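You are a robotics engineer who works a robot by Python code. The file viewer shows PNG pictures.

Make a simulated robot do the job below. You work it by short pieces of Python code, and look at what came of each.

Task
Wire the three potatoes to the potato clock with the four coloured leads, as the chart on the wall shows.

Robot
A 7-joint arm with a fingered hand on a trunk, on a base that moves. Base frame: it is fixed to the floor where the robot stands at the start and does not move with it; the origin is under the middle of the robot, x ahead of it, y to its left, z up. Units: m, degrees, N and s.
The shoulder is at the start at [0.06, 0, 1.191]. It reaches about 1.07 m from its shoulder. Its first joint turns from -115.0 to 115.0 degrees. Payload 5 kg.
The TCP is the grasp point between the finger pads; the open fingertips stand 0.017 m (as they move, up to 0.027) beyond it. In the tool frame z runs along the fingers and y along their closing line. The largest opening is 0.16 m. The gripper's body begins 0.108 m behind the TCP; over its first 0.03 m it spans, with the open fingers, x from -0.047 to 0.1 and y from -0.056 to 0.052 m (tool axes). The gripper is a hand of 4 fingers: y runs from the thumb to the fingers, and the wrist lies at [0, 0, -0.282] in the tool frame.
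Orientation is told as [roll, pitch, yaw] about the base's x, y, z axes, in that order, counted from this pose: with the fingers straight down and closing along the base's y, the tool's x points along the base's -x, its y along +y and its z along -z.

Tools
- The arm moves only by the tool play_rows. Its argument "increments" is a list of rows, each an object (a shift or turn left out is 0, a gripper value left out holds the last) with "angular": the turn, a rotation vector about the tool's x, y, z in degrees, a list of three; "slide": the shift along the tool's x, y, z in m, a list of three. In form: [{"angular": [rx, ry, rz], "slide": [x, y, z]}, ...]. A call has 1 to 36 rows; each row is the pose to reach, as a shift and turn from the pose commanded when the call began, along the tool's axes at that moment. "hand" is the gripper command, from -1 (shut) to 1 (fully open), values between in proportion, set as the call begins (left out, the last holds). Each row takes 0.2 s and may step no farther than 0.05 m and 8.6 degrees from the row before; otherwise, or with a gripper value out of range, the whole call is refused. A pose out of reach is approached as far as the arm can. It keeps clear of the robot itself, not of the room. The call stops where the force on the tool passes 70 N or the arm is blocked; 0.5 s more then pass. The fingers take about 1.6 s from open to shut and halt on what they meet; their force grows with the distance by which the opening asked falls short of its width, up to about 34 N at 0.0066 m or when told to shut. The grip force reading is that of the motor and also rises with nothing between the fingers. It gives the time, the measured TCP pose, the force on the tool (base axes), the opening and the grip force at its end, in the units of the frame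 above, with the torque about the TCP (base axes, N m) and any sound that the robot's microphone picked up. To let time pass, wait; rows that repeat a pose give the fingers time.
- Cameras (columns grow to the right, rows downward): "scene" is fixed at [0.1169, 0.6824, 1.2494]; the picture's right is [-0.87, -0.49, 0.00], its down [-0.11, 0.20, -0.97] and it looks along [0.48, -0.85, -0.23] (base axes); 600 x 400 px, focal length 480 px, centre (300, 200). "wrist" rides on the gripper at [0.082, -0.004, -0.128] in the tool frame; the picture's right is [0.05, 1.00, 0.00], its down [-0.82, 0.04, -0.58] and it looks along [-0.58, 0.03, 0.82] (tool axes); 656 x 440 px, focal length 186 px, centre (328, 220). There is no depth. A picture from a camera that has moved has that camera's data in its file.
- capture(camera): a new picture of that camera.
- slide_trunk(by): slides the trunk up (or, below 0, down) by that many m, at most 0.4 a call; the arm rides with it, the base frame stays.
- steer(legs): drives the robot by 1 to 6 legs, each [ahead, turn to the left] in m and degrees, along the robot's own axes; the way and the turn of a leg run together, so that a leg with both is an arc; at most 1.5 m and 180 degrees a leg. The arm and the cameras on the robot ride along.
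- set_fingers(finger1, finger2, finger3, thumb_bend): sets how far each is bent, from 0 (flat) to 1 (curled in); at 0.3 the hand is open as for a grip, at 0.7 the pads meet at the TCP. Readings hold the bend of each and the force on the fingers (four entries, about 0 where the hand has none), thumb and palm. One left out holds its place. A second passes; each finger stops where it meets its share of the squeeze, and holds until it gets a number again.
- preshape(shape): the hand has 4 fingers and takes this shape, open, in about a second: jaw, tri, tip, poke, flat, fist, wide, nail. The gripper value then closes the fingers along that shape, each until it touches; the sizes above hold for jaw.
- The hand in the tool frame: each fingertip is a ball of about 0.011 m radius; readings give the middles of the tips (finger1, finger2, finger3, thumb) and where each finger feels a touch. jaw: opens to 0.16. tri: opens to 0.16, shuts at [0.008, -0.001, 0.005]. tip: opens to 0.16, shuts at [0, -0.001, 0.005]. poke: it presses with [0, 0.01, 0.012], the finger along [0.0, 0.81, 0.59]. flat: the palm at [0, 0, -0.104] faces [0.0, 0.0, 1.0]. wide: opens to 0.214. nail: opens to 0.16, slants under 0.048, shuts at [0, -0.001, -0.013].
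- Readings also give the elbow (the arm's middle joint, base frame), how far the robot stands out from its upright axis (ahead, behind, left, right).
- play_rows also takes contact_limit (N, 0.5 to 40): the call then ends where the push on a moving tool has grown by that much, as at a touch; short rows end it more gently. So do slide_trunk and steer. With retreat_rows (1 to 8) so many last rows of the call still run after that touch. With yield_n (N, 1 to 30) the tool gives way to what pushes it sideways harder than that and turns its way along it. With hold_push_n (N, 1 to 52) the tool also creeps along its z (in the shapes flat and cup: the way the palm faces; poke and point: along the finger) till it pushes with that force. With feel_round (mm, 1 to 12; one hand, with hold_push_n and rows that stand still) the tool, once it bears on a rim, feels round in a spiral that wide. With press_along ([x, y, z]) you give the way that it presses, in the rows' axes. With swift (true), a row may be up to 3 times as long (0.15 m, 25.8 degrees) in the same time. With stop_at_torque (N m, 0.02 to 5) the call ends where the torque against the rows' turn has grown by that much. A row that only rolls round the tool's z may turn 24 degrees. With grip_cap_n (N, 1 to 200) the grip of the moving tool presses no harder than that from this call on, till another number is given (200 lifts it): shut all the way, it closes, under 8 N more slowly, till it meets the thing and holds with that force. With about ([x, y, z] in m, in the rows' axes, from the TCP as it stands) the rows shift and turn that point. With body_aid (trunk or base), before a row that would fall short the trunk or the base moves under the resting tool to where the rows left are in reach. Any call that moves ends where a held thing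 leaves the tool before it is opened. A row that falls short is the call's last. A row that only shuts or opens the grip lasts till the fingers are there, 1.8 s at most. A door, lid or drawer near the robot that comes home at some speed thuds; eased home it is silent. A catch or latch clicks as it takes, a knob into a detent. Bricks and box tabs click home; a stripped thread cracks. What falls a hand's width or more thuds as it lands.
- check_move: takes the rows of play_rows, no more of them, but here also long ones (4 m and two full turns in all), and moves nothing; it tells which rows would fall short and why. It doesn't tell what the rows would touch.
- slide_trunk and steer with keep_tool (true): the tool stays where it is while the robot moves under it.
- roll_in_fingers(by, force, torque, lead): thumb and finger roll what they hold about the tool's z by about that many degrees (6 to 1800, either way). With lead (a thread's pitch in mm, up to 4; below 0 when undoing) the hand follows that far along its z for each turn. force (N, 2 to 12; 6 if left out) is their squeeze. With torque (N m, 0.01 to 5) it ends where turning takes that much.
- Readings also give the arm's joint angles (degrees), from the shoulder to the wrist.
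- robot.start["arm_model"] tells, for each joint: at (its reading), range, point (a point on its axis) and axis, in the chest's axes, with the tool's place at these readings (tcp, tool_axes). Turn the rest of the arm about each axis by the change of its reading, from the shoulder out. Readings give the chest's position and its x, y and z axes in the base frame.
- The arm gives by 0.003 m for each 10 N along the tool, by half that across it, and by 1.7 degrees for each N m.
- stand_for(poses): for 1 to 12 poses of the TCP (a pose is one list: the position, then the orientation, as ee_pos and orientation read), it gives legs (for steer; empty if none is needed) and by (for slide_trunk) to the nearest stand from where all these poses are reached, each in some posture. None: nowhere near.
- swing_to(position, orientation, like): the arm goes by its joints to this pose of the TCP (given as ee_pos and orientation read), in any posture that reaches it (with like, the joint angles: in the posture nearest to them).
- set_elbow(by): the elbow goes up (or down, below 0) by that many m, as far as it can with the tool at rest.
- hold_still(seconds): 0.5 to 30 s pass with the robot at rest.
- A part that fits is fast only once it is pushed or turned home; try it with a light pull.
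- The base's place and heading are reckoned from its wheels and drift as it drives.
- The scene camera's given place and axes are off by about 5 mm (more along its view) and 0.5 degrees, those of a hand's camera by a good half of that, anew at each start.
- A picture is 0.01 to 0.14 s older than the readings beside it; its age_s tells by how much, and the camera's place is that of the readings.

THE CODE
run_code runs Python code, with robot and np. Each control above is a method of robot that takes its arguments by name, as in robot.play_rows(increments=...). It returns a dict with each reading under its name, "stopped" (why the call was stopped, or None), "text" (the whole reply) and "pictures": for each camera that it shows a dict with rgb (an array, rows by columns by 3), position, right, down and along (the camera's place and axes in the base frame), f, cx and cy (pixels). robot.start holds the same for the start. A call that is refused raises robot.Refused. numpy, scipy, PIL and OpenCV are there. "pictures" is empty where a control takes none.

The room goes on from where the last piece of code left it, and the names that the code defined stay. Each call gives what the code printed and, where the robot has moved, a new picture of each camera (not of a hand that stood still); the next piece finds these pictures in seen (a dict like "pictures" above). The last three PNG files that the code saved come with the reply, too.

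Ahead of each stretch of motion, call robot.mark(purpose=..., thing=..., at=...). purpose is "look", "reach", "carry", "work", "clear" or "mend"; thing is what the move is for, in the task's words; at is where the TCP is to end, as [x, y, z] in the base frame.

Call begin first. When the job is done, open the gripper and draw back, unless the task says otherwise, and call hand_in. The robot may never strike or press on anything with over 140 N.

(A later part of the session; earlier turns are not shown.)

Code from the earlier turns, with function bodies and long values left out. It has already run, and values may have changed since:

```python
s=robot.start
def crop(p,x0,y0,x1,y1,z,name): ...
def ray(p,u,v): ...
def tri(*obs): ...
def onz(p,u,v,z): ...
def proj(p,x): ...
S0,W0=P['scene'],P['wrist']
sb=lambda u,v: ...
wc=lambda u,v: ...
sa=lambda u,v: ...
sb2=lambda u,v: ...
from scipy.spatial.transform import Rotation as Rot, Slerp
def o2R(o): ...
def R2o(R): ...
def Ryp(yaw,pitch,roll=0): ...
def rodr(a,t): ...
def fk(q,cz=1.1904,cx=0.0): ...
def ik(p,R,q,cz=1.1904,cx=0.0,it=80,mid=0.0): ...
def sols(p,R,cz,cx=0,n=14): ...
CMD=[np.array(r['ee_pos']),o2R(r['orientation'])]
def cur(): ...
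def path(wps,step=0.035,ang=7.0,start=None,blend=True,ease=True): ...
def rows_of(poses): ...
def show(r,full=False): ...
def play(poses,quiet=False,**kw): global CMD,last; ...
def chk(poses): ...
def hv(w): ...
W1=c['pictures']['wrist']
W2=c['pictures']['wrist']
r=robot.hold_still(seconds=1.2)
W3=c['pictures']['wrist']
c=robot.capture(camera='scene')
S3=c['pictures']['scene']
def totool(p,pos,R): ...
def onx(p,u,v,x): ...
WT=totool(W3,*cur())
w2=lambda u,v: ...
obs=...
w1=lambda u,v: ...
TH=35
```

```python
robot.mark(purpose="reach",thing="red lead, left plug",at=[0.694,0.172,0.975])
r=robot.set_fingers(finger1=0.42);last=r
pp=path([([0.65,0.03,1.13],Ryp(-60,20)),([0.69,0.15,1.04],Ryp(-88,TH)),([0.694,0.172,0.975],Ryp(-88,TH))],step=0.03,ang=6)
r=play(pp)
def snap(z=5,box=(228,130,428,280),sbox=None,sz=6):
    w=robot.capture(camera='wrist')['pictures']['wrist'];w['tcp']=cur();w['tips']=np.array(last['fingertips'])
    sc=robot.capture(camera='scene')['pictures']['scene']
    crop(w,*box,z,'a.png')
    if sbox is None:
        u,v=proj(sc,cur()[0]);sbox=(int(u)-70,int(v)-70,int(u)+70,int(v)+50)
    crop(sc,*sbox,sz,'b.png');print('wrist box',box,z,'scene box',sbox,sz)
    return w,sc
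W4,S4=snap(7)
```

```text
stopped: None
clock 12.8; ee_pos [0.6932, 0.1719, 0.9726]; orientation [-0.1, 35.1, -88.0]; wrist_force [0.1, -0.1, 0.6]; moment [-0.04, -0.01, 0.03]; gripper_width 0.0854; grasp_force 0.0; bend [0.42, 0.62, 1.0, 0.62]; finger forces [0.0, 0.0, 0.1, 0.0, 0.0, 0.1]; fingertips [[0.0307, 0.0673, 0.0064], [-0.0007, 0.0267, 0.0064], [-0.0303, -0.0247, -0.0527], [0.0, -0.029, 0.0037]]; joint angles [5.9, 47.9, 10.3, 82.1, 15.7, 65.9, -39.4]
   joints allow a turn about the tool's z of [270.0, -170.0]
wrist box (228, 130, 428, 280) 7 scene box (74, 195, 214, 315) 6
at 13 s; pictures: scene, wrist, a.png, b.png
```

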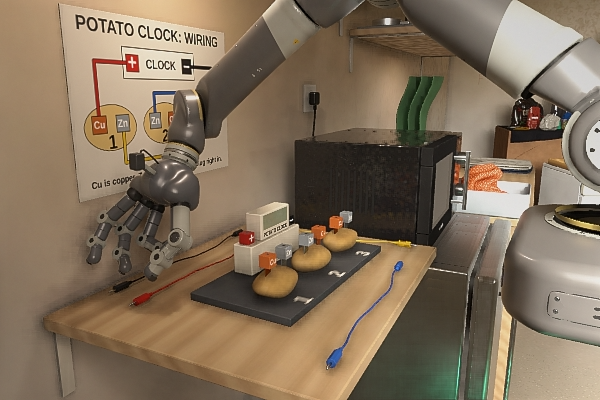

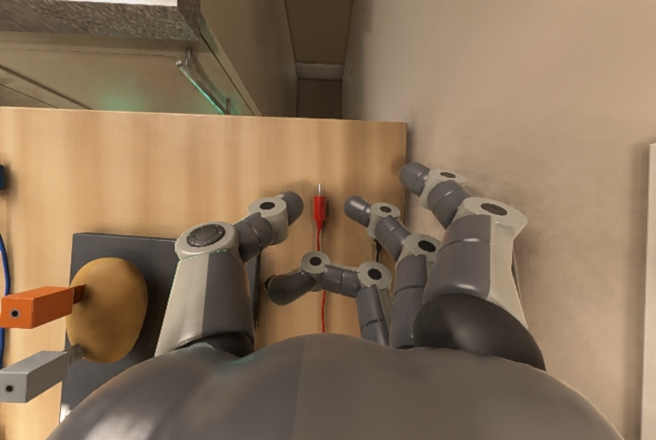

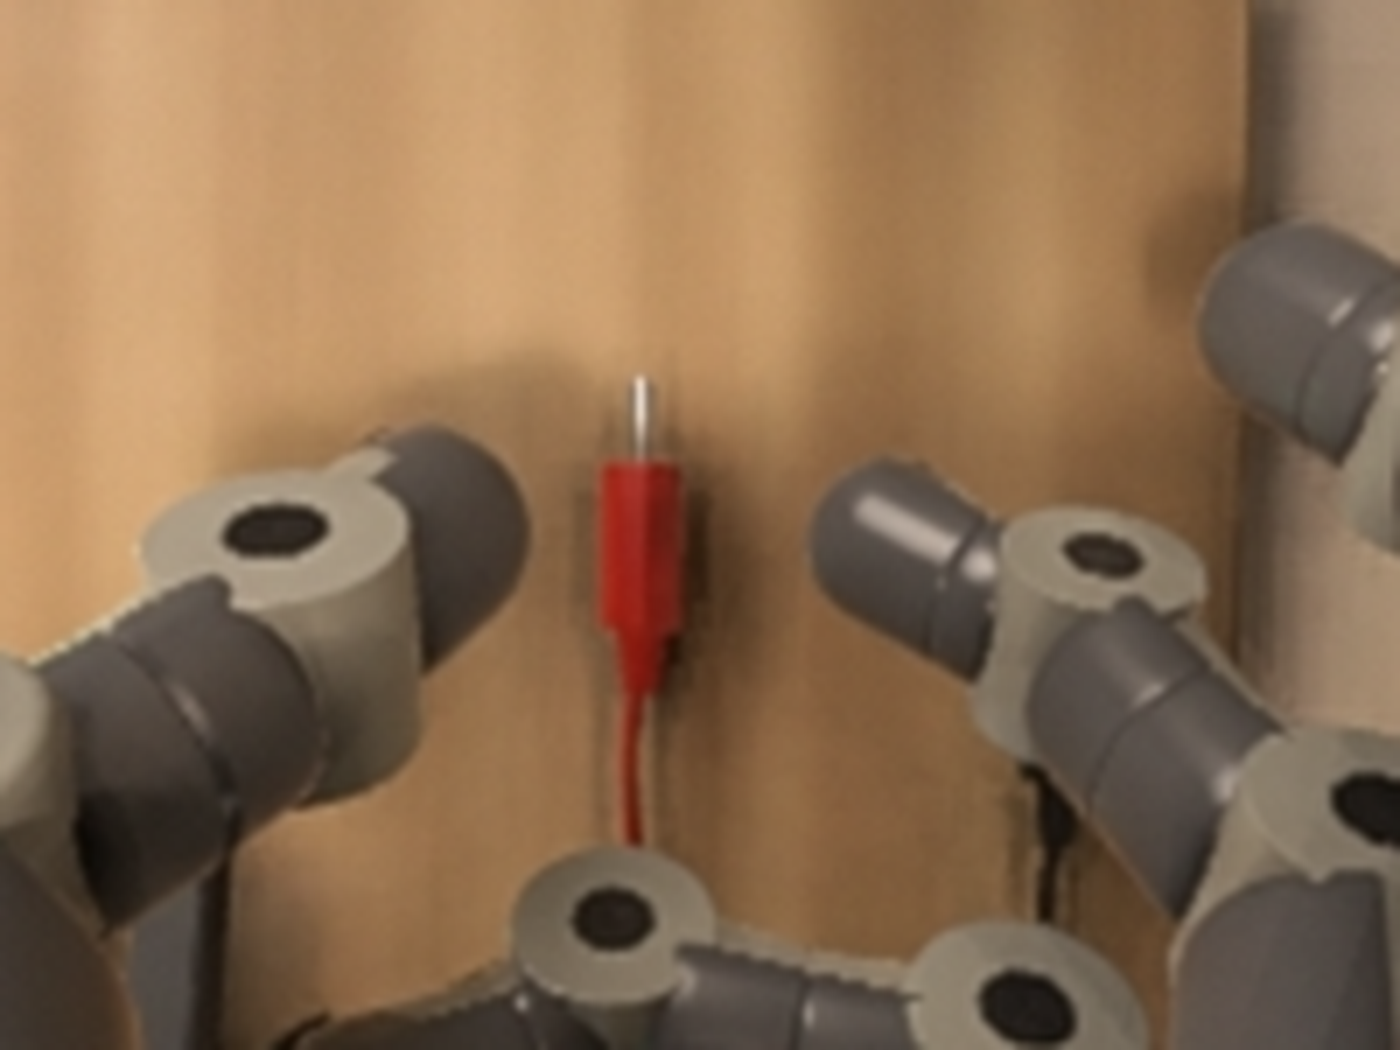

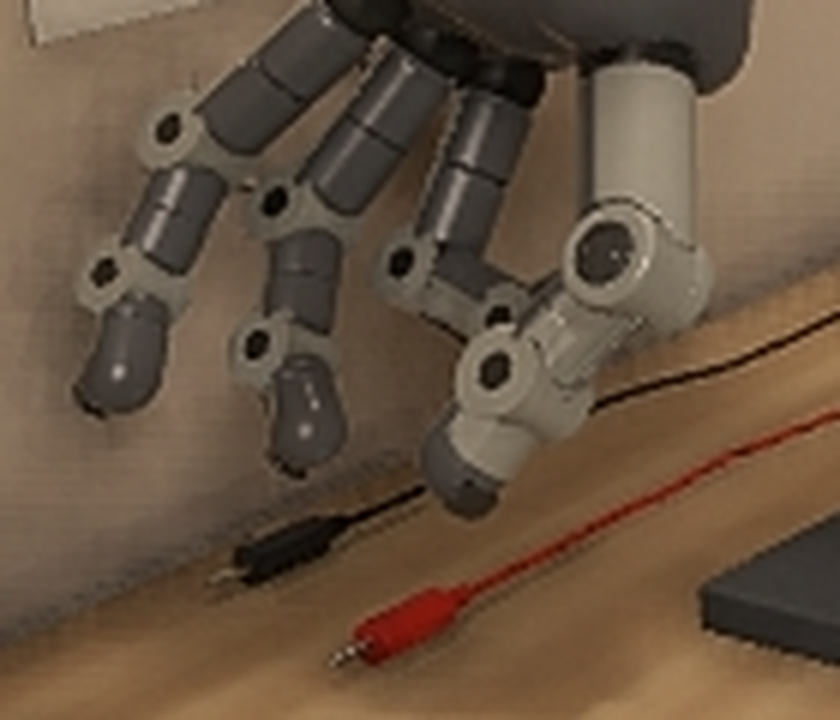

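```python
for c,(u,v) in {'tips':(0,0)}.items():
    p_,R_=W4['tcp']
    for t in W4['tips']: print(t,(proj(W4,p_+R_@t)-[228,130])*7,(proj(S4,p_+R_@t)-[74,195])*6)
crop(W4,0,220,130,420,6,'a.png')
crop(W4,330,90,450,210,8,'b.png')
crop(W2,340,75,410,185,10,'c.png')
```

```text
[0.0307 0.0673 0.0064] [1317.0064  328.2194] [151.399  370.7826]
[-0.0007  0.0267  0.0064] [906.938  554.9676] [340.1474 428.3592]
[-0.0303 -0.0247 -0.0527] [ 416.3642 1111.322 ] [625.4575 285.7782]
[ 0.     -0.029   0.0037] [446.2371 540.9419] [496.691  452.6991]
at 13 s; pictures: a.png, b.png, c.png
```

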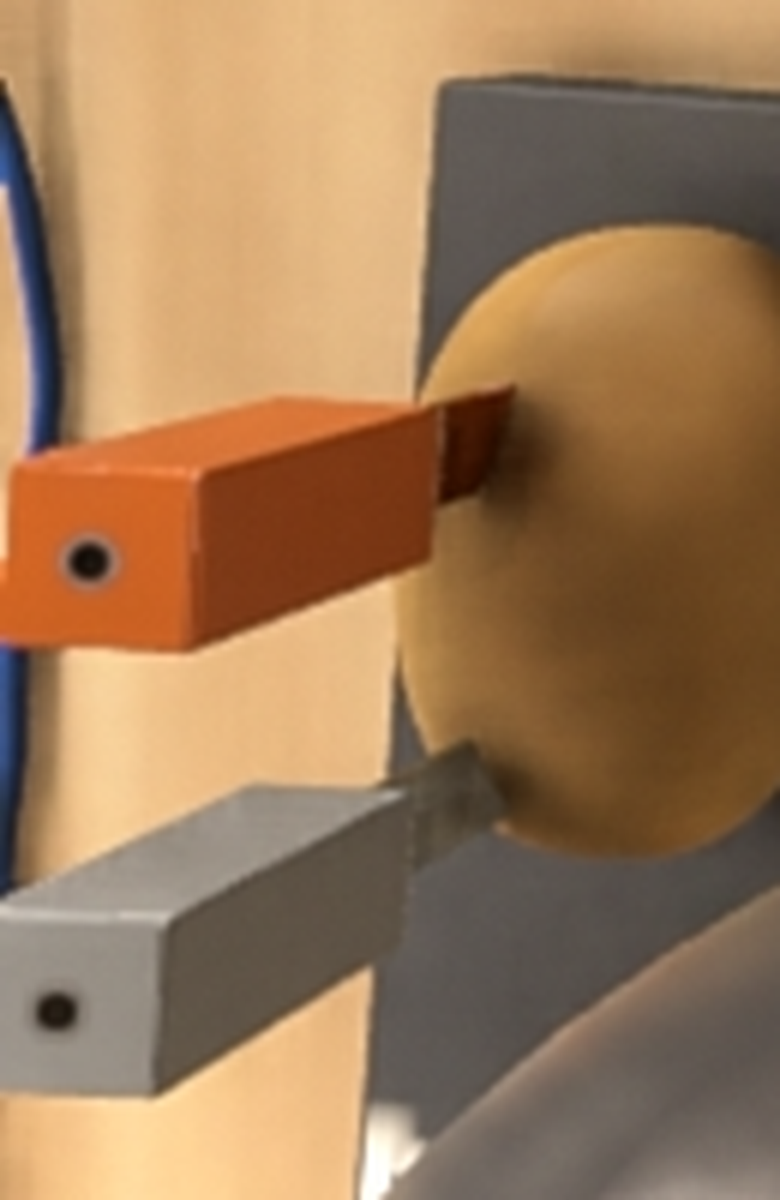

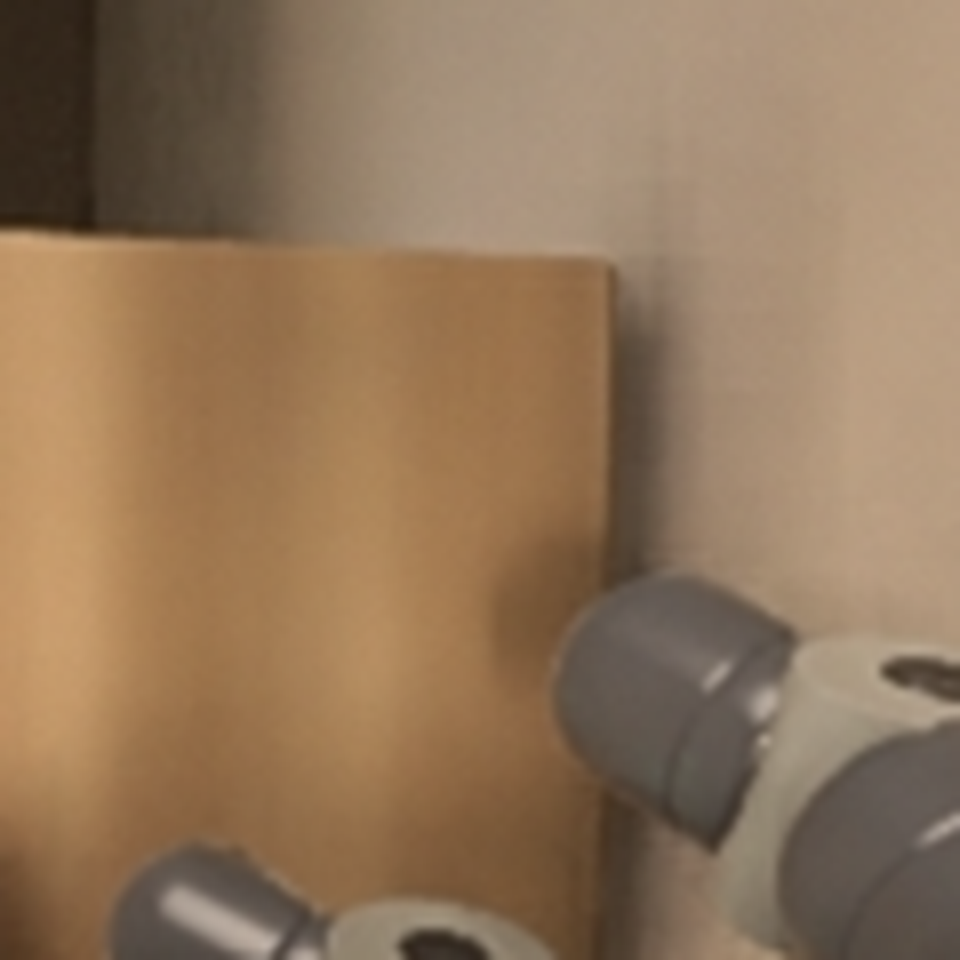

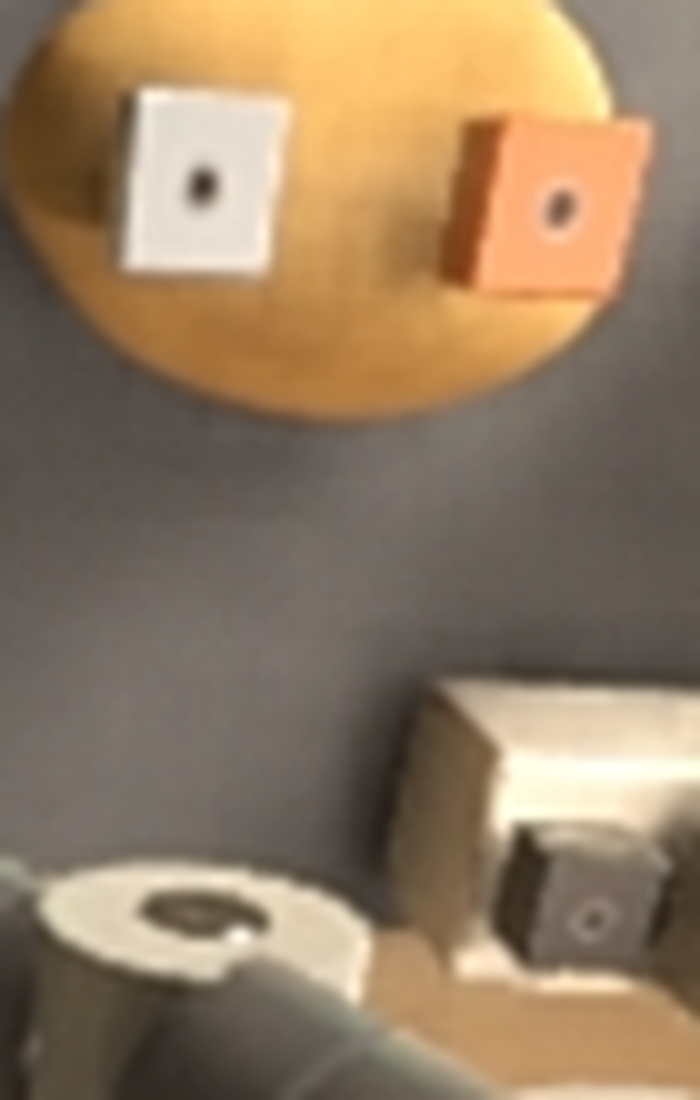

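```python
from scipy.optimize import least_squares
from scipy.ndimage import map_coordinates
W0['tcp']=(np.array(s['ee_pos']),o2R(s['orientation']))
W1['tcp']=(np.array([0.5797,-0.249,1.1689]),o2R([0,0,0]));W2['tcp']=(np.array([0.5794,-0.2493,1.169]),o2R([0,-0.1,0]))
for w in (W0,W1,W2,W4): print(totool(w,*w['tcp'])['position'],totool(w,*w['tcp'])['along'])
def edge_pts(w,c,r0,r1,angs):
    a=w['rgb'].astype(float);g=(a[...,0]-a[...,2])
    out=[]
    for t in np.radians(angs):
        rr=np.arange(r0,r1,0.1);u=c[0]+rr*np.cos(t);v=c[1]+rr*np.sin(t)
        f=map_coordinates(g,[v-0.5,u-0.5],order=1);m=(f[:10].mean()+f[-10:].mean())/2
        i=np.argmax(f>m);out.append((u[i],v[i]))
    return out
SIL=[(W4,1,edge_pts(W4,(228+892/7,130+539/7),8,16,range(130,271,20))),(W4,3,edge_pts(W4,(228+423/7,130+530/7),10,19,range(-90,51,20)))]
for _,k,e in SIL: print(k,np.round((np.array(e)-[228,130])*7).tolist())
w4=lambda u,v:(W4,228+u/7,130+v/7)
obs['Cu1'].append((W4,89/6,220+562/6));obs['Zn1'].append((W4,56/6,220+1012/6));obs['bNL'].append((W4,441/6,220+86/6));obs['tFL'].append((W4,330+611/8,90+263/8))
obs['Zn3'][1]=(W2,340+202/10,75+187/10);obs['Cu3'][1]=(W2,340+560/10,75+208/10);obs['minus']=[(W2,340+593/10,75+921/10),wc(447,699)]
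obs['redLf'].append(w4(642,463));obs['redLtip']=[w4(642,376),sa(598,572)]
obs['tNR']=[wc(62,52),sb2(936,106)];obs['tFR']=[wc(56,872),w1(483,575)]
obs['plus']=[sb(401,310)]
SIG={'redLf':1.2,'blkLf':1.2,'chart':1.0,'minus':0.6,'redLtip':1.0}
def M_of(p): return np.array([p['right'],p['down'],p['along']],float).T
def corr(p,x):
    M=M_of(p);U,_,Vt=np.linalg.svd(M);M=U@Vt
    q=dict(p);q['position']=np.array(p['position'])+M@x[3:6];M2=M@Rot.from_rotvec(x[:3]).as_matrix()
    q['right'],q['down'],q['along']=M2.T;return q
CAL={'w':np.zeros(6),'s':np.zeros(6)}
def isw(p): return p['f']<300
def C(p): return corr(p,CAL['w'] if isw(p) else CAL['s'])
PTS={}
def BA(verbose=True):
    names=[n for n,o in obs.items() if len(o)>=2]
    fr=[]
    for n in names:
        for o in obs[n]:
            if isw(o[0]) and not any(o[0] is f for f in fr): fr.append(o[0])
    fi=lambda p:[i for i,f in enumerate(fr) if f is p][0]
    X0=np.r_[CAL['w'],CAL['s'],0.0105,0.0125,np.zeros(6*len(fr)),np.concatenate([tri(*obs[n])[0] for n in names])]
    k0=14+6*len(fr)
    def res(X,rep=False):
        cams=[corr(f,X[:6]+X[14+6*i:20+6*i]) for i,f in enumerate(fr)];sc=corr(S0,X[6:12])
        r=[X[:3]/0.006,X[3:6]/0.003,X[6:9]/0.009,X[9:12]/np.array([.005,.005,.008]),[(X[12]-0.0108)/0.0006,(X[13]-0.0127)/0.0008]]
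        r.append((X[14:k0].reshape(-1,6)/np.array([.0012]*3+[.0004]*3)).ravel())
        for j,n in enumerate(names):
            x=X[k0+3*j:k0+3*j+3];e=[]
            for p,u,v in obs[n]:
                e.append(proj(cams[fi(p)] if isw(p) else sc,x)-[u,v])
            r.append(np.ravel(e)/SIG.get(n,0.35 if n[:2] in('Cu','Zn') or n=='plus' else 0.6))
            if rep: print(n,x,np.round(np.ravel(e),1))
        for w,k,e in SIL:
            cw=corr(w,X[:6]);c=w['tcp'][0]+w['tcp'][1]@w['tips'][k]
            d=[np.linalg.norm(np.cross(c-o,dd))-X[12 if k<3 else 13] for o,dd in (ray(cw,*uv) for uv in e)]
            r.append(np.array(d)/0.0012)
            if rep: print('sil',k,np.round(np.array(d)*1000,1))
        return np.concatenate(r)
    o=least_squares(res,X0,x_scale=0.001,loss='soft_l1',f_scale=2);X=o.x
    CAL['w']=X[:6];CAL['s']=X[6:12]
    for j,n in enumerate(names):PTS[n]=X[k0+3*j:k0+3*j+3]
    if verbose: res(X,True)
    print('wrist',np.degrees(X[:3]),X[3:6]*1000,'scene',np.degrees(X[6:9]),X[9:12]*1000,'radii',X[12:14])
BA()
```

```text
[ 0.0802 -0.0042 -0.1271] [-0.5751  0.0288  0.8176]
[ 0.0807 -0.0057 -0.1281] [-0.5763  0.0311  0.8167]
[ 0.0806 -0.0057 -0.1281] [-0.5762  0.031   0.8168]
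[ 0.0822 -0.0029 -0.1288] [-0.5767  0.0294  0.8164]
1 [[837.0, 604.0], [818.0, 582.0], [809.0, 554.0], [811.0, 525.0], [822.0, 498.0], [840.0, 477.0], [864.0, 463.0], [892.0, 458.0]]
3 [[423.0, 426.0], [458.0, 434.0], [488.0, 452.0], [513.0, 478.0], [526.0, 512.0], [528.0, 548.0], [516.0, 584.0], [492.0, 613.0]]
Cu1 [0.5024 0.0889 1.0005] [ 0.   0.  -0.  -0.  -0.1  0.2 -0.   0. ]
Zn1 [0.5024 0.0409 1.0003] [ 0.1 -0.2 -0.   0.1  0.  -0.  -0.  -0. ]
Zn2 [ 0.5026 -0.0359  0.9995] [-0. -0. -0. -0.]
Cu2 [ 0.5025 -0.0851  1.0014] [0. 0. 0. 0.]
Cu3 [ 0.5027 -0.1614  1.0004] [-0.1 -0.   0.1 -0.  -0.1 -0. ]
Zn3 [ 0.503  -0.2093  1.0003] [-0.1 -0.2  0.  -0.  -0.2 -0.1]
minus [ 0.6032 -0.1242  0.985 ] [-0.2  0.   0.3 -0.1]
bNL [0.4375 0.1285 0.9242] [ 0.6  0.6 -0.2 -0.2  0.4 -0.2  0.2 -0.1]
bNR [ 0.4387 -0.249   0.9235] [-0.1  0.4  0.  -0.2  0.1  0.1]
bFL [0.6261 0.1304 0.9242] [-0.1 -0.4 -0.2 -0.2]
tFL [0.7824 0.2846 0.9093] [ 0.3 -0.5 -0.1 -0.1  0.2  0.2]
chart [ 0.8151 -0.2222  1.0701] [-0.5 -0.1  0.4  0.2  0.1  0. ]
redLf [0.6876 0.1904 0.919 ] [-1.   0.1  0.6 -0.4 -0.  -0.9]
blkLf [0.7568 0.1728 0.9187] [-0. -0. -0. -0.]
dispFL [ 0.5797 -0.0157  1.0281] [0.1 0.5 0.5 0.3]
dispFR [ 0.5806 -0.1091  1.0285] [0.1 0.3 0.4 0.2]
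dispBL [ 0.6128 -0.0107  1.0295] [0.  0.1 0.1 0.1]
dispBR [ 0.6132 -0.1094  1.0292] [-0.1 -0.3 -0.3 -0.2]
redLtip [0.6867 0.2031 0.9189] [-0.  0. -0. -0.]
tNR [ 0.3433 -0.3383  0.9097] [0.  0.1 0.2 0. ]
tFR [ 0.817  -0.3113  0.9087] [-0.2  0.2  0.1 -0.2]
sil 1 [-0.7 -0.5 -0.3 -0.3 -0.2  0.1  0.1  0.2]
sil 3 [ 0.2 -0.1 -0.3 -0.3 -0.4 -0.2 -0.1  0.1]
wrist [0.0204 0.2802 0.0347] [1.2592 1.1522 0.6483] scene [0.0023 0.143  0.1142] [ 4.5163 -0.2281  2.4819] radii [0.0104 0.0121]
at 13 s; pictures: none, as the robot has not moved
```

```python
CAMP=np.array([0.082,-0.004,-0.128])
MT=np.mean([w['tcp'][1].T@M_of(w) for w in (W0,W1,W2,W4)],0);U,_,Vt=np.linalg.svd(MT);MT=U@Vt
def camtcp(w):
    R=M_of(w)@MT.T;U,_,Vt=np.linalg.svd(R);R=U@Vt
    return np.array(w['position'])-R@CAMP,R
for w in (W0,W1,W2,W4):
    w['ee']=w['tcp'];w['tcp']=camtcp(w);print(w['ee'][0],w['tcp'][0],R2o(w['tcp'][1]))
BA(False)
ZP=0.9183
def plug(w,tip,front,back,z=ZP):
    cw=C(w);t,f,b=[onz(cw,*uv,z) for uv in (tip,front,back)]
    a=t-b;a/=np.linalg.norm(a);yaw=np.degrees(np.arctan2(-a[1],-a[0]))
    print('tip',t,'front',f,'back',b,'pin',np.linalg.norm(t-f),'body',np.linalg.norm(f-b),'yaw',yaw)
    return t,f,b,a,yaw
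t_,f_,b_,a_,yaw_=plug(W4,w4(642,376)[1:],w4(642,466)[1:],w4(642,628)[1:])
PIN=np.array([0,-0.0003,0.005])
def gpose(f,a,yaw,z,d=0.015,th=None):
    R=Ryp(yaw,TH if th is None else th);p=f-a*d-R@PIN;p[2]=z;return p,R
print(gpose(f_,a_,yaw_,0.936))
```

```text
[ 0.4202 -0.3466  1.2454] [ 0.4219 -0.347   1.2444] [-0.0584 -0.0308 -0.0429]
[ 0.5797 -0.249   1.1689] [ 0.581  -0.2505  1.169 ] [ 0.0726 -0.017   0.0016]
[ 0.5794 -0.2493  1.169 ] [ 0.5808 -0.2508  1.1692] [ 0.0697 -0.1077 -0.0002]
[0.6932 0.1719 0.9726] [0.6942 0.1715 0.9734] [ -0.1546  35.0556 -87.9492]
wrist [-0.0244  0.2169  0.0479] [2.1869 1.2808 1.0755] scene [0.0063 0.1635 0.1028] [ 3.4951 -0.155   3.6694] radii [0.0105 0.0121]
tip [0.6873 0.203  0.9183] front [0.6885 0.1888 0.9183] back [0.6905 0.1632 0.9183] pin 0.014238768275364685 body 0.02564943424282968 yaw -85.5109346219785
(array([0.6902, 0.171 , 0.936 ]), array([[-0.0641,  0.9969, -0.0449],
       [ 0.8166,  0.0783,  0.5718],
       [ 0.5736,  0.    , -0.8192]]))
at 13 s; pictures: none, as the robot has not moved
```

```python
p,R=gpose(f_,a_,yaw_,0.937)
robot.mark(purpose="reach",thing="red lead, left plug",at=[p[0],p[1],0.928])
r=play(path([(p,R)],step=0.015),quiet=True)
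r=play(path([(p+[0,0,-0.014],R)],step=0.002,ease=False),contact_limit=2.0)
print(r['text'])
W5,S5=snap(7)
```

```text
stopped: stopped in row 5: the force on the tool changed by as much as was asked; the commanded pose now lies on the row's line, as far along as the tool got
clock 15.2; ee_pos [0.6895, 0.1706, 0.9317]; orientation [-0.3, 35.1, -85.7]; wrist_force [0.2, -0.5, 1.8]; moment [0.0, 0.05, -0.01]; gripper_width 0.085; grasp_force 1.2; bend [0.42, 0.62, 1.0, 0.62]; finger forces [0.0, 0.0, 0.1, 0.0, 1.8, 0.1]; fingertips [[0.0307, 0.0673, 0.0064], [-0.0007, 0.0267, 0.0064], [-0.0303, -0.0247, -0.0527], [0.0, -0.029, 0.0037]]; joint angles [6.4, 52.1, 11.0, 81.3, 15.5, 64.1, -42.2]
   touch [None, None, None, [-0.0087, -0.0315, 0.0198]]
   joints allow a turn about the tool's z of [280.0, -170.0]
   stopped in row 5 the force on the tool changed by as much as was asked; the commanded pose now lies on the row's line, as far along as the tool got
clock: 15.2
ee_pos: [0.6895, 0.1706, 0.9317]
orientation: [-0.3, 35.1, -85.7]
wrist_force: [0.2, -0.5, 1.8]
moment: [0.0, 0.05, -0.01]
gripper_width: 0.085
grasp_force: 1.2
shape: fingers
bend: [0.42, 0.62, 1.0, 0.62]
finger forces: [0.0, 0.0, 0.1, 0.0, 1.8, 0.1]
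fingertips: [[0.0307, 0.0673, 0.0064], [-0.0007, 0.0267, 0.0064], [-0.0303, -0.0247, -0.0527], [0.0, -0.029, 0.0037]]
touch: [-, -, -, [-0.0087, -0.0315, 0.0198]]
joint angles: [6.4, 52.1, 11.0, 81.3, 15.5, 64.1, -42.2]
elbow: [0.3901, -0.0303, 1.3955]
joints allow a turn about the tool's z of: [280.0, -170.0]
trunk travel left (down, up): [-0.8, 0.19]
robot x, y, heading: [0.0022, -0.001, -0.1]
stands out: [0.782, 0.302, 0.345, 0.345]
chest position: [-0.0006, 0.0001, 1.1904]
chest axes: [[1.0, 0.0, 0.0], [0.0, 1.0, 0.0], [0.0, 0.0, 1.0]]
stopped in row 5: the force on the tool changed by as much as was asked; the commanded pose now lies on the row's line, as far along as the tool got
wrist box (228, 130, 428, 280) 7 scene box (78, 219, 218, 339) 6
at 15 s; pictures: scene, wrist, a.png, b.png
```

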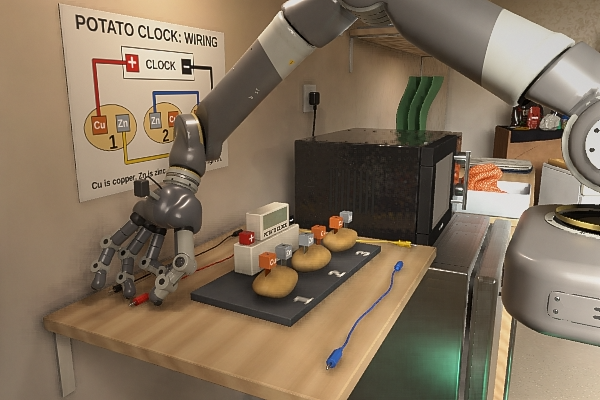

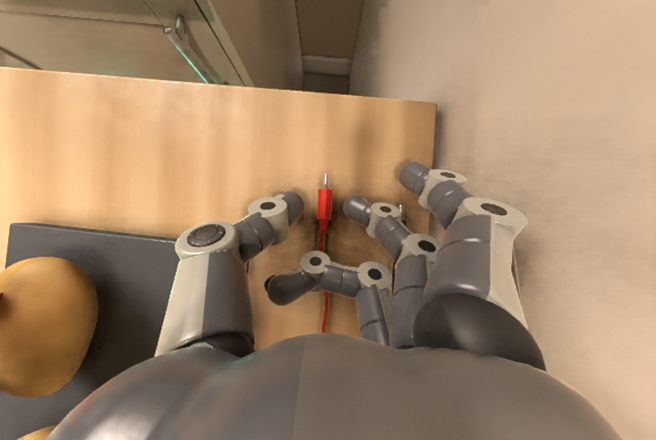

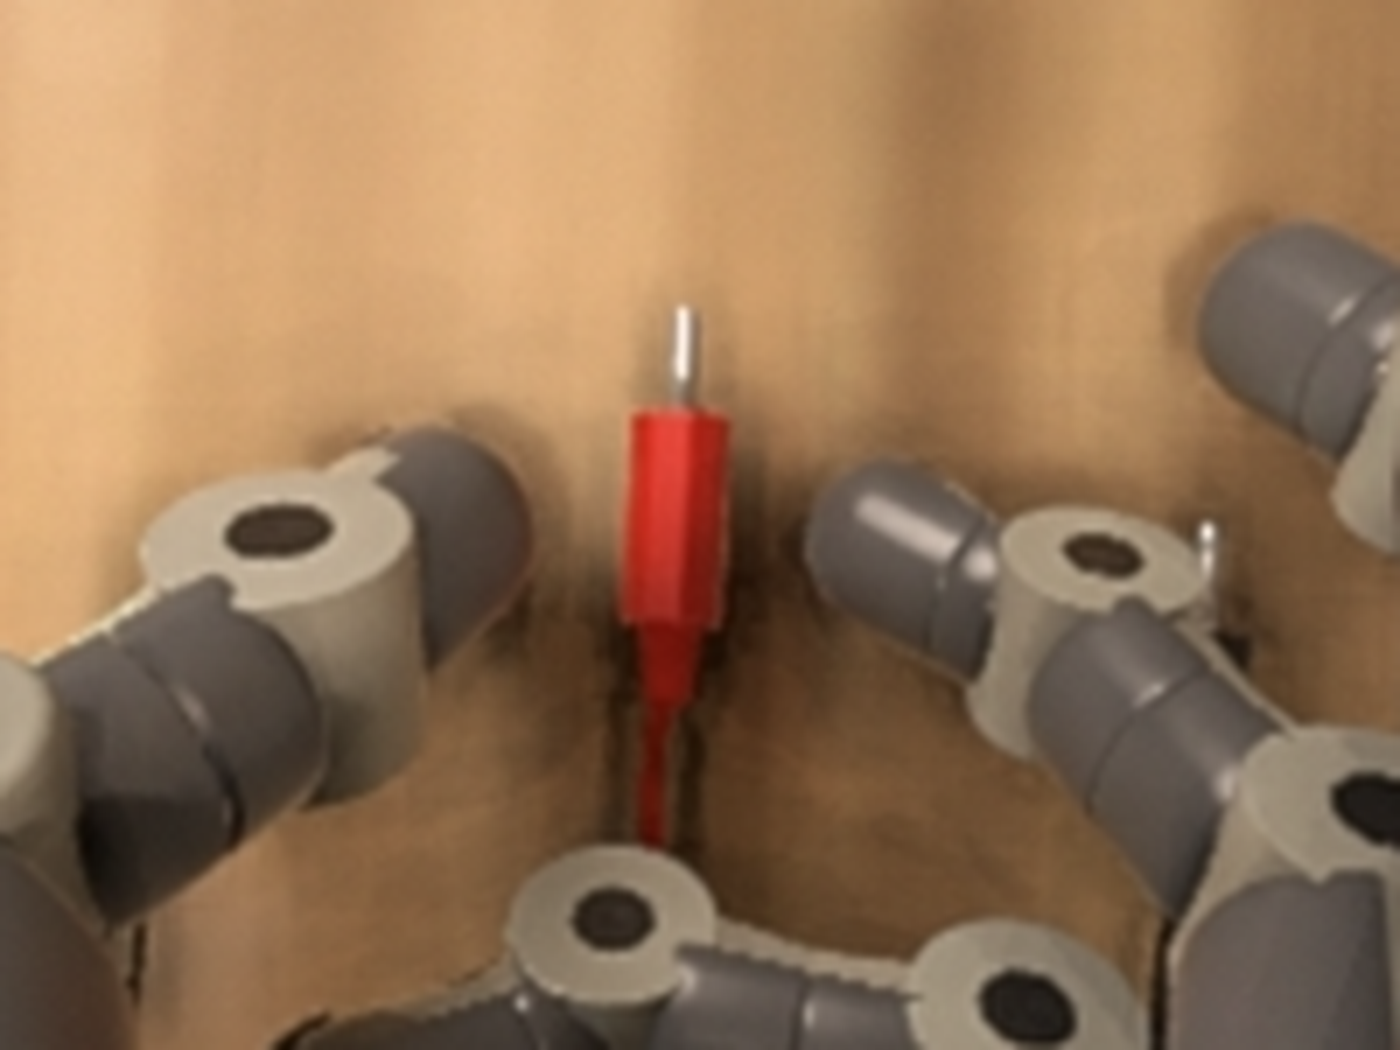

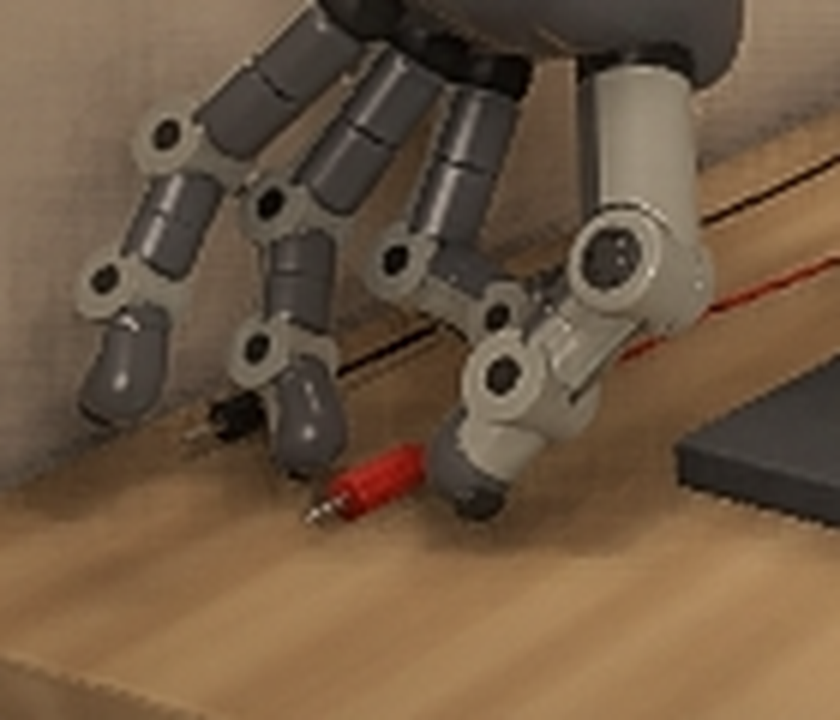

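```python
w1t=totool(C(W1),*W1['tcp'])
print('nail corners',onx(w1t,296.4,206.4,0.0087),onx(w1t,348.5,208.6,0.007))
w4t=totool(C(W4),*W4['tcp'])
print('f3 joints',onx(w4t,228+613/7,130+918/7,-0.018),onx(w4t,228+1027/7,130+1006/7,-0.017))
robot.mark(purpose="reach",thing="red lead, left plug",at=list(cur()[0]))
r=robot.set_fingers(finger2=0.72,thumb_bend=0.72);last=r;show(r)
W6,S6=snap(7)
```

```text
nail corners [ 0.0087 -0.0207 -0.0105] [ 0.007   0.0183 -0.0076]
f3 joints [-0.018  -0.0048 -0.0387] [-0.017   0.0345 -0.0488]
stopped: None
clock 16.5; ee_pos [0.6893, 0.1716, 0.9337]; orientation [0.0, 35.2, -85.7]; wrist_force [1.0, 0.9, 4.6]; moment [0.02, -0.03, 0.0]; gripper_width 0.0703; grasp_force 7.9; bend [0.42, 0.71, 1.0, 0.7]; finger forces [0.0, 9.3, 0.0, 0.1, 6.9, 0.0]; fingertips [[0.0307, 0.0673, 0.0064], [-0.0004, 0.0093, 0.0053], [-0.0303, -0.0247, -0.0527], [0.0004, -0.0125, 0.0045]]; joint angles [6.4, 52.0, 11.0, 81.3, 15.6, 64.0, -42.3]
   mean force [0.04, -0.25, 2.72]
   touch [None, [-0.0038, 0.0037, 0.0108], None, [-0.0038, -0.0045, 0.0107]]
wrist box (228, 130, 428, 280) 7 scene box (77, 218, 217, 338) 6
at 17 s; pictures: scene, wrist, a.png, b.png
```

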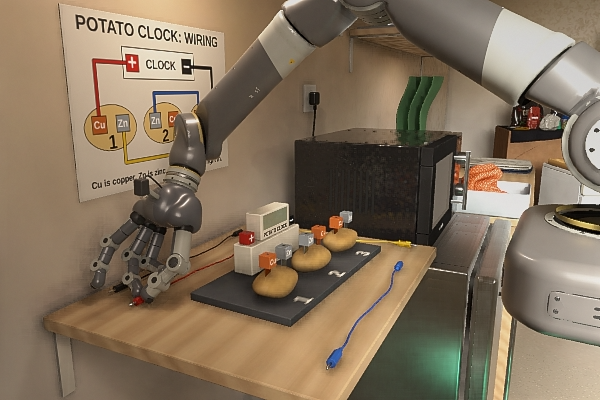

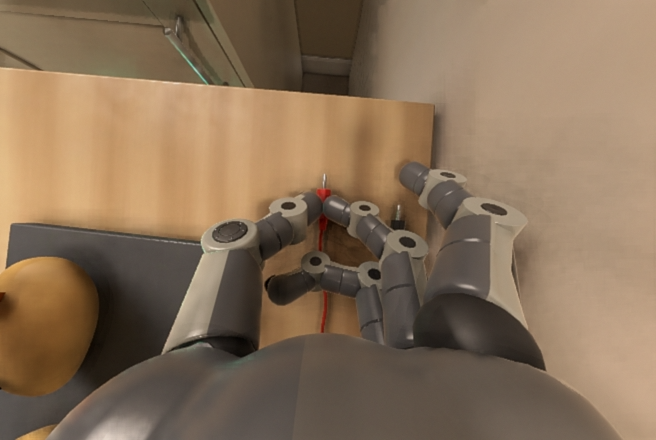

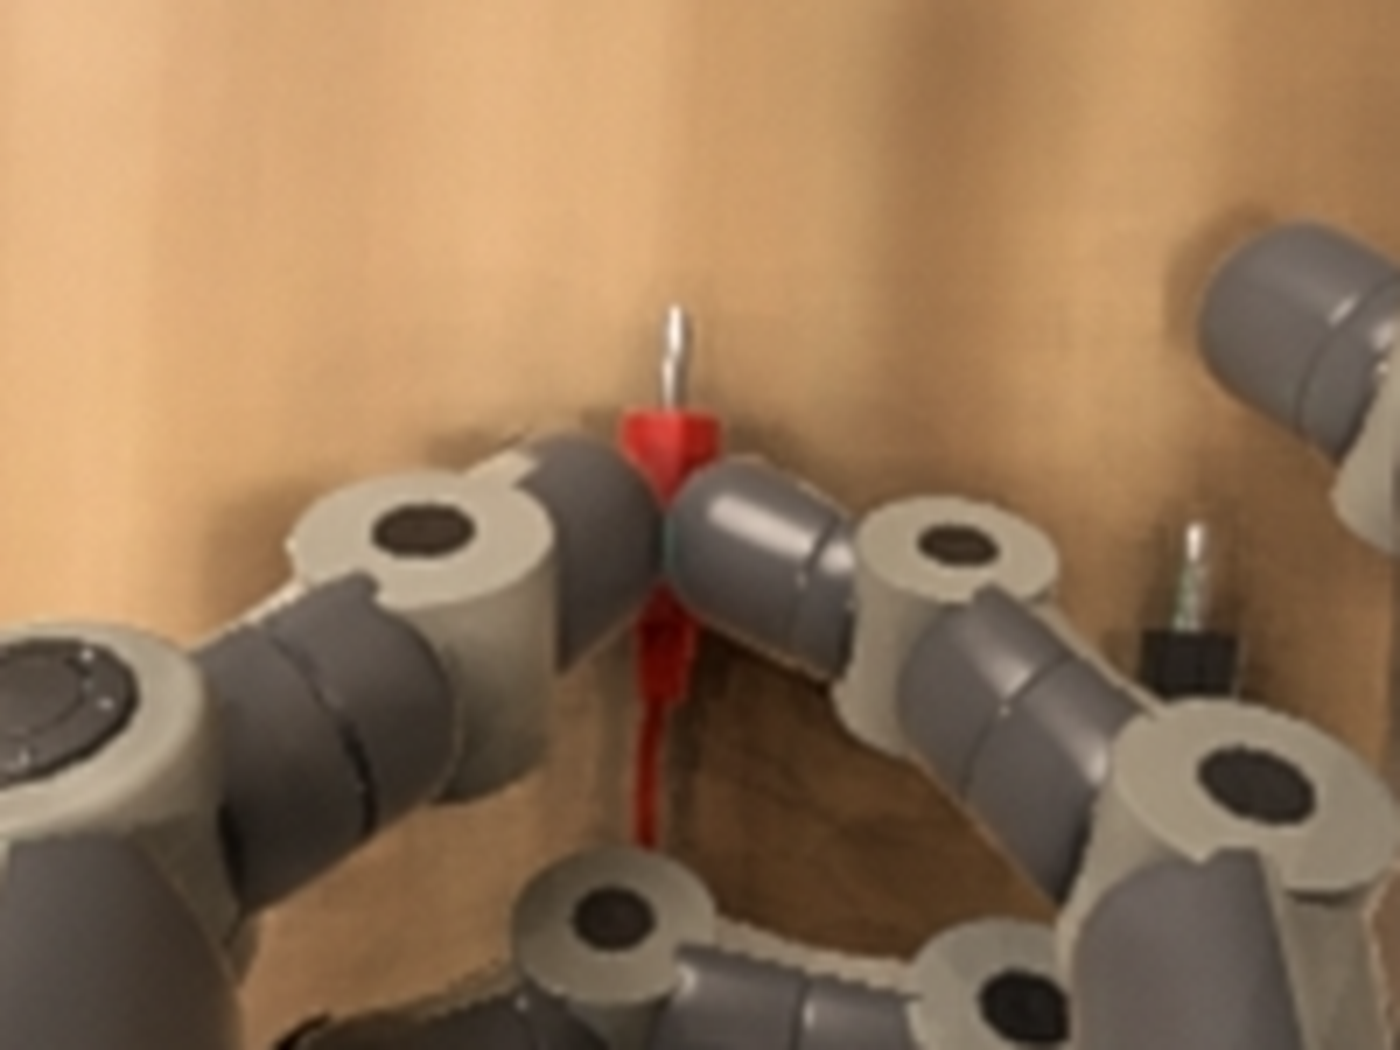

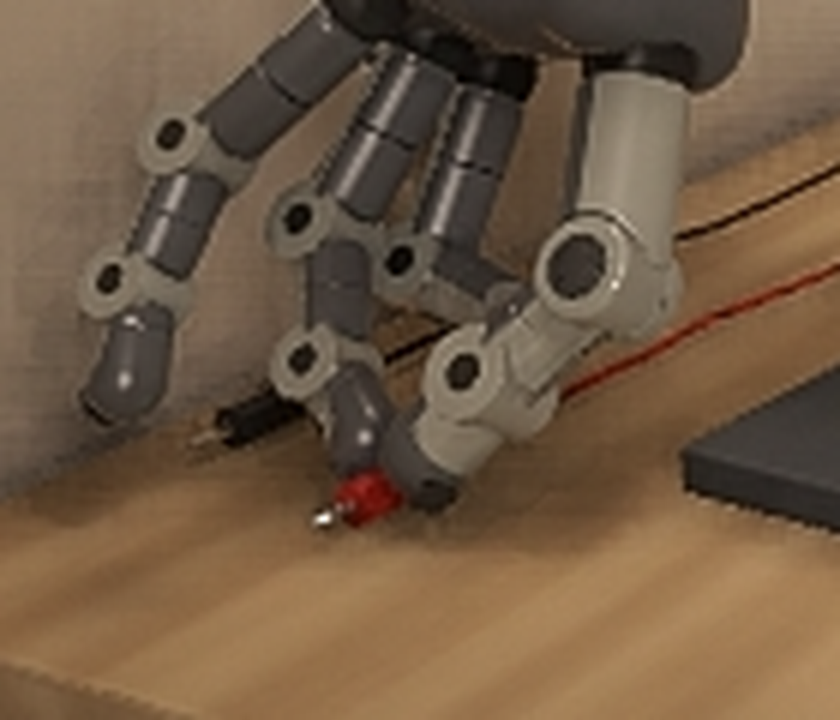

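```python
p0,Rc=CMD
pin0=p0+Rc@PIN
Rn=Rot.from_euler('z',10.5,degrees=True).as_matrix()@Rc
pn=pin0+np.array([-0.037,0.008,0.0003])-Rn@PIN
robot.mark(purpose="work",thing="red lead, left plug",at=list(pn))
r=play(path([(pn,Rn)],step=0.008))
W7,S7=snap(7)
```

```text
stopped: None
clock 18.1; ee_pos [0.6531, 0.1784, 0.9337]; orientation [0.3, 35.0, -74.9]; wrist_force [2.8, -1.4, 4.8]; moment [0.03, -0.05, -0.02]; gripper_width 0.0691; grasp_force 8.9; bend [0.42, 0.71, 1.0, 0.7]; finger forces [0.0, 9.2, 0.0, 0.0, 8.0, 0.0]; fingertips [[0.0307, 0.0673, 0.0064], [0.0005, 0.0075, 0.0047], [-0.0303, -0.0247, -0.0527], [0.0004, -0.0124, 0.0045]]; joint angles [6.5, 51.1, 12.8, 83.2, 10.1, 68.1, -49.4]
   touch [None, [-0.0047, 0.0038, 0.0132], None, [-0.0039, -0.0051, 0.0099]]
   joints allow a turn about the tool's z of [290.0, -160.0]
wrist box (228, 130, 428, 280) 7 scene box (90, 224, 230, 344) 6
at 18 s; pictures: scene, wrist, a.png, b.png
```

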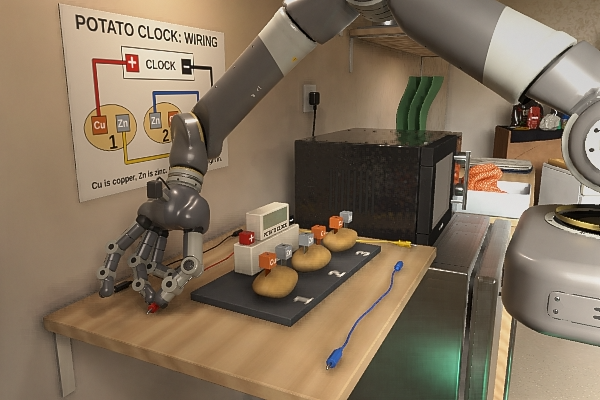

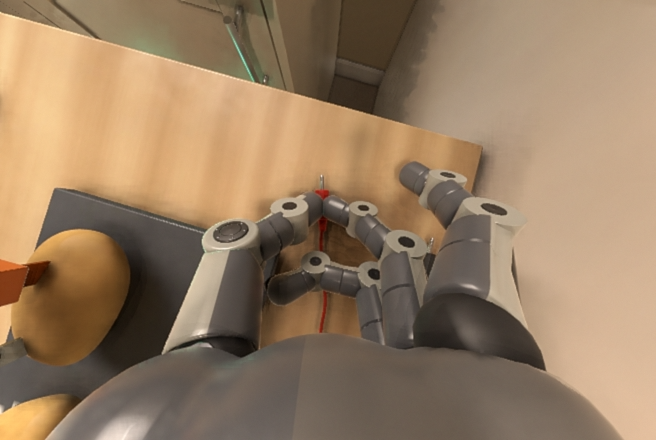

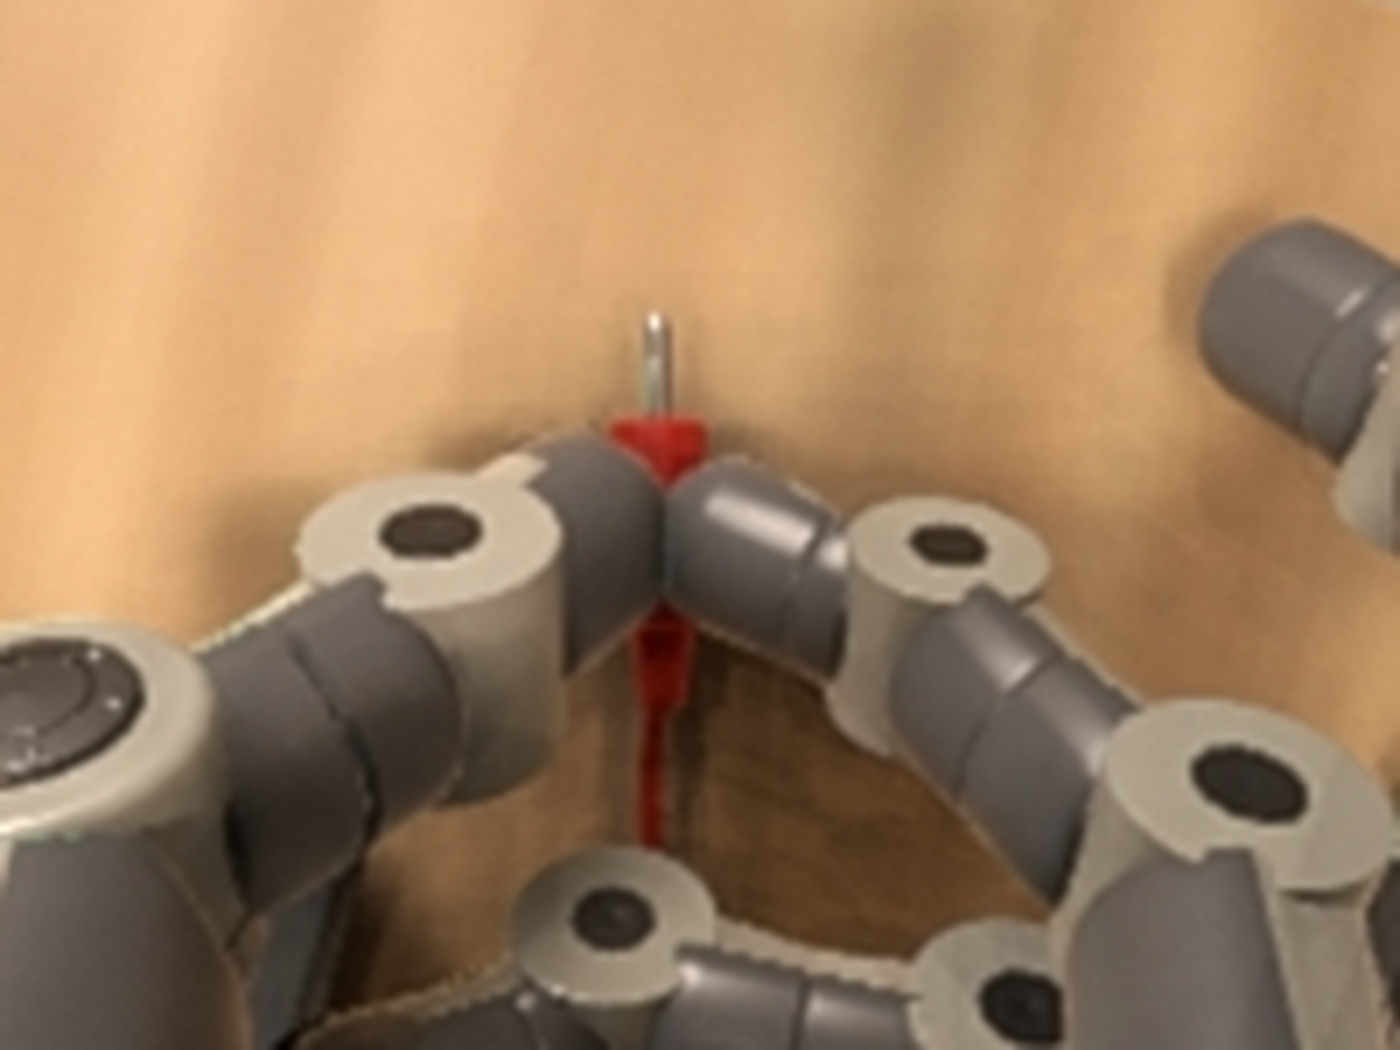

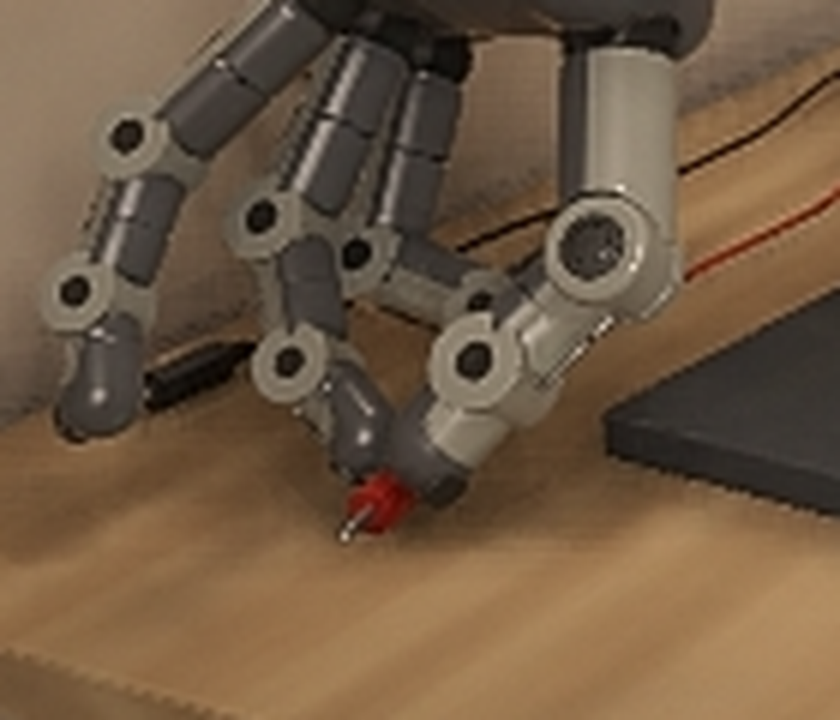

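```python
robot.mark(purpose="clear",thing="red lead, left plug",at=[0.65,0.18,0.975])
r=robot.set_fingers(finger2=0.62,thumb_bend=0.62);last=r
TH=30
r=play(path([([0.651,0.181,0.977],Ryp(-75,TH))],step=0.015),quiet=True)
robot.mark(purpose="reach",thing="red lead, left plug",at=[0.652,0.183,0.92])
r=play([tuple(CMD)],hand=hv(0.028));print(r['shape'])
W8,S8=snap(7)
```

```text
stopped: None
clock 22.4; ee_pos [0.6509, 0.1812, 0.9761]; orientation [0.2, 30.1, -75.2]; wrist_force [0.0, -0.4, -0.2]; moment [0.0, 0.01, -0.05]; gripper_width 0.0258; grasp_force 0.0; bend [0.02, 0.7, 0.02, 0.53]; finger forces [0.0, 0.0, 0.0, 0.1, 0.0, 0.1]; fingertips [[0.0294, 0.1243, -0.0144], [0.0003, 0.023, -0.0119], [-0.0289, 0.1237, -0.0135], [-0.0005, -0.0262, -0.0135]]; joint angles [3.3, 45.0, 10.8, 84.9, 7.0, 69.2, -44.3]
   mean force [0.11, 0.21, 0.24]
   joints allow a turn about the tool's z of [290.0, -160.0]
nail
wrist box (228, 130, 428, 280) 7 scene box (88, 199, 228, 319) 6
at 22 s; pictures: scene, wrist, a.png, b.png
```

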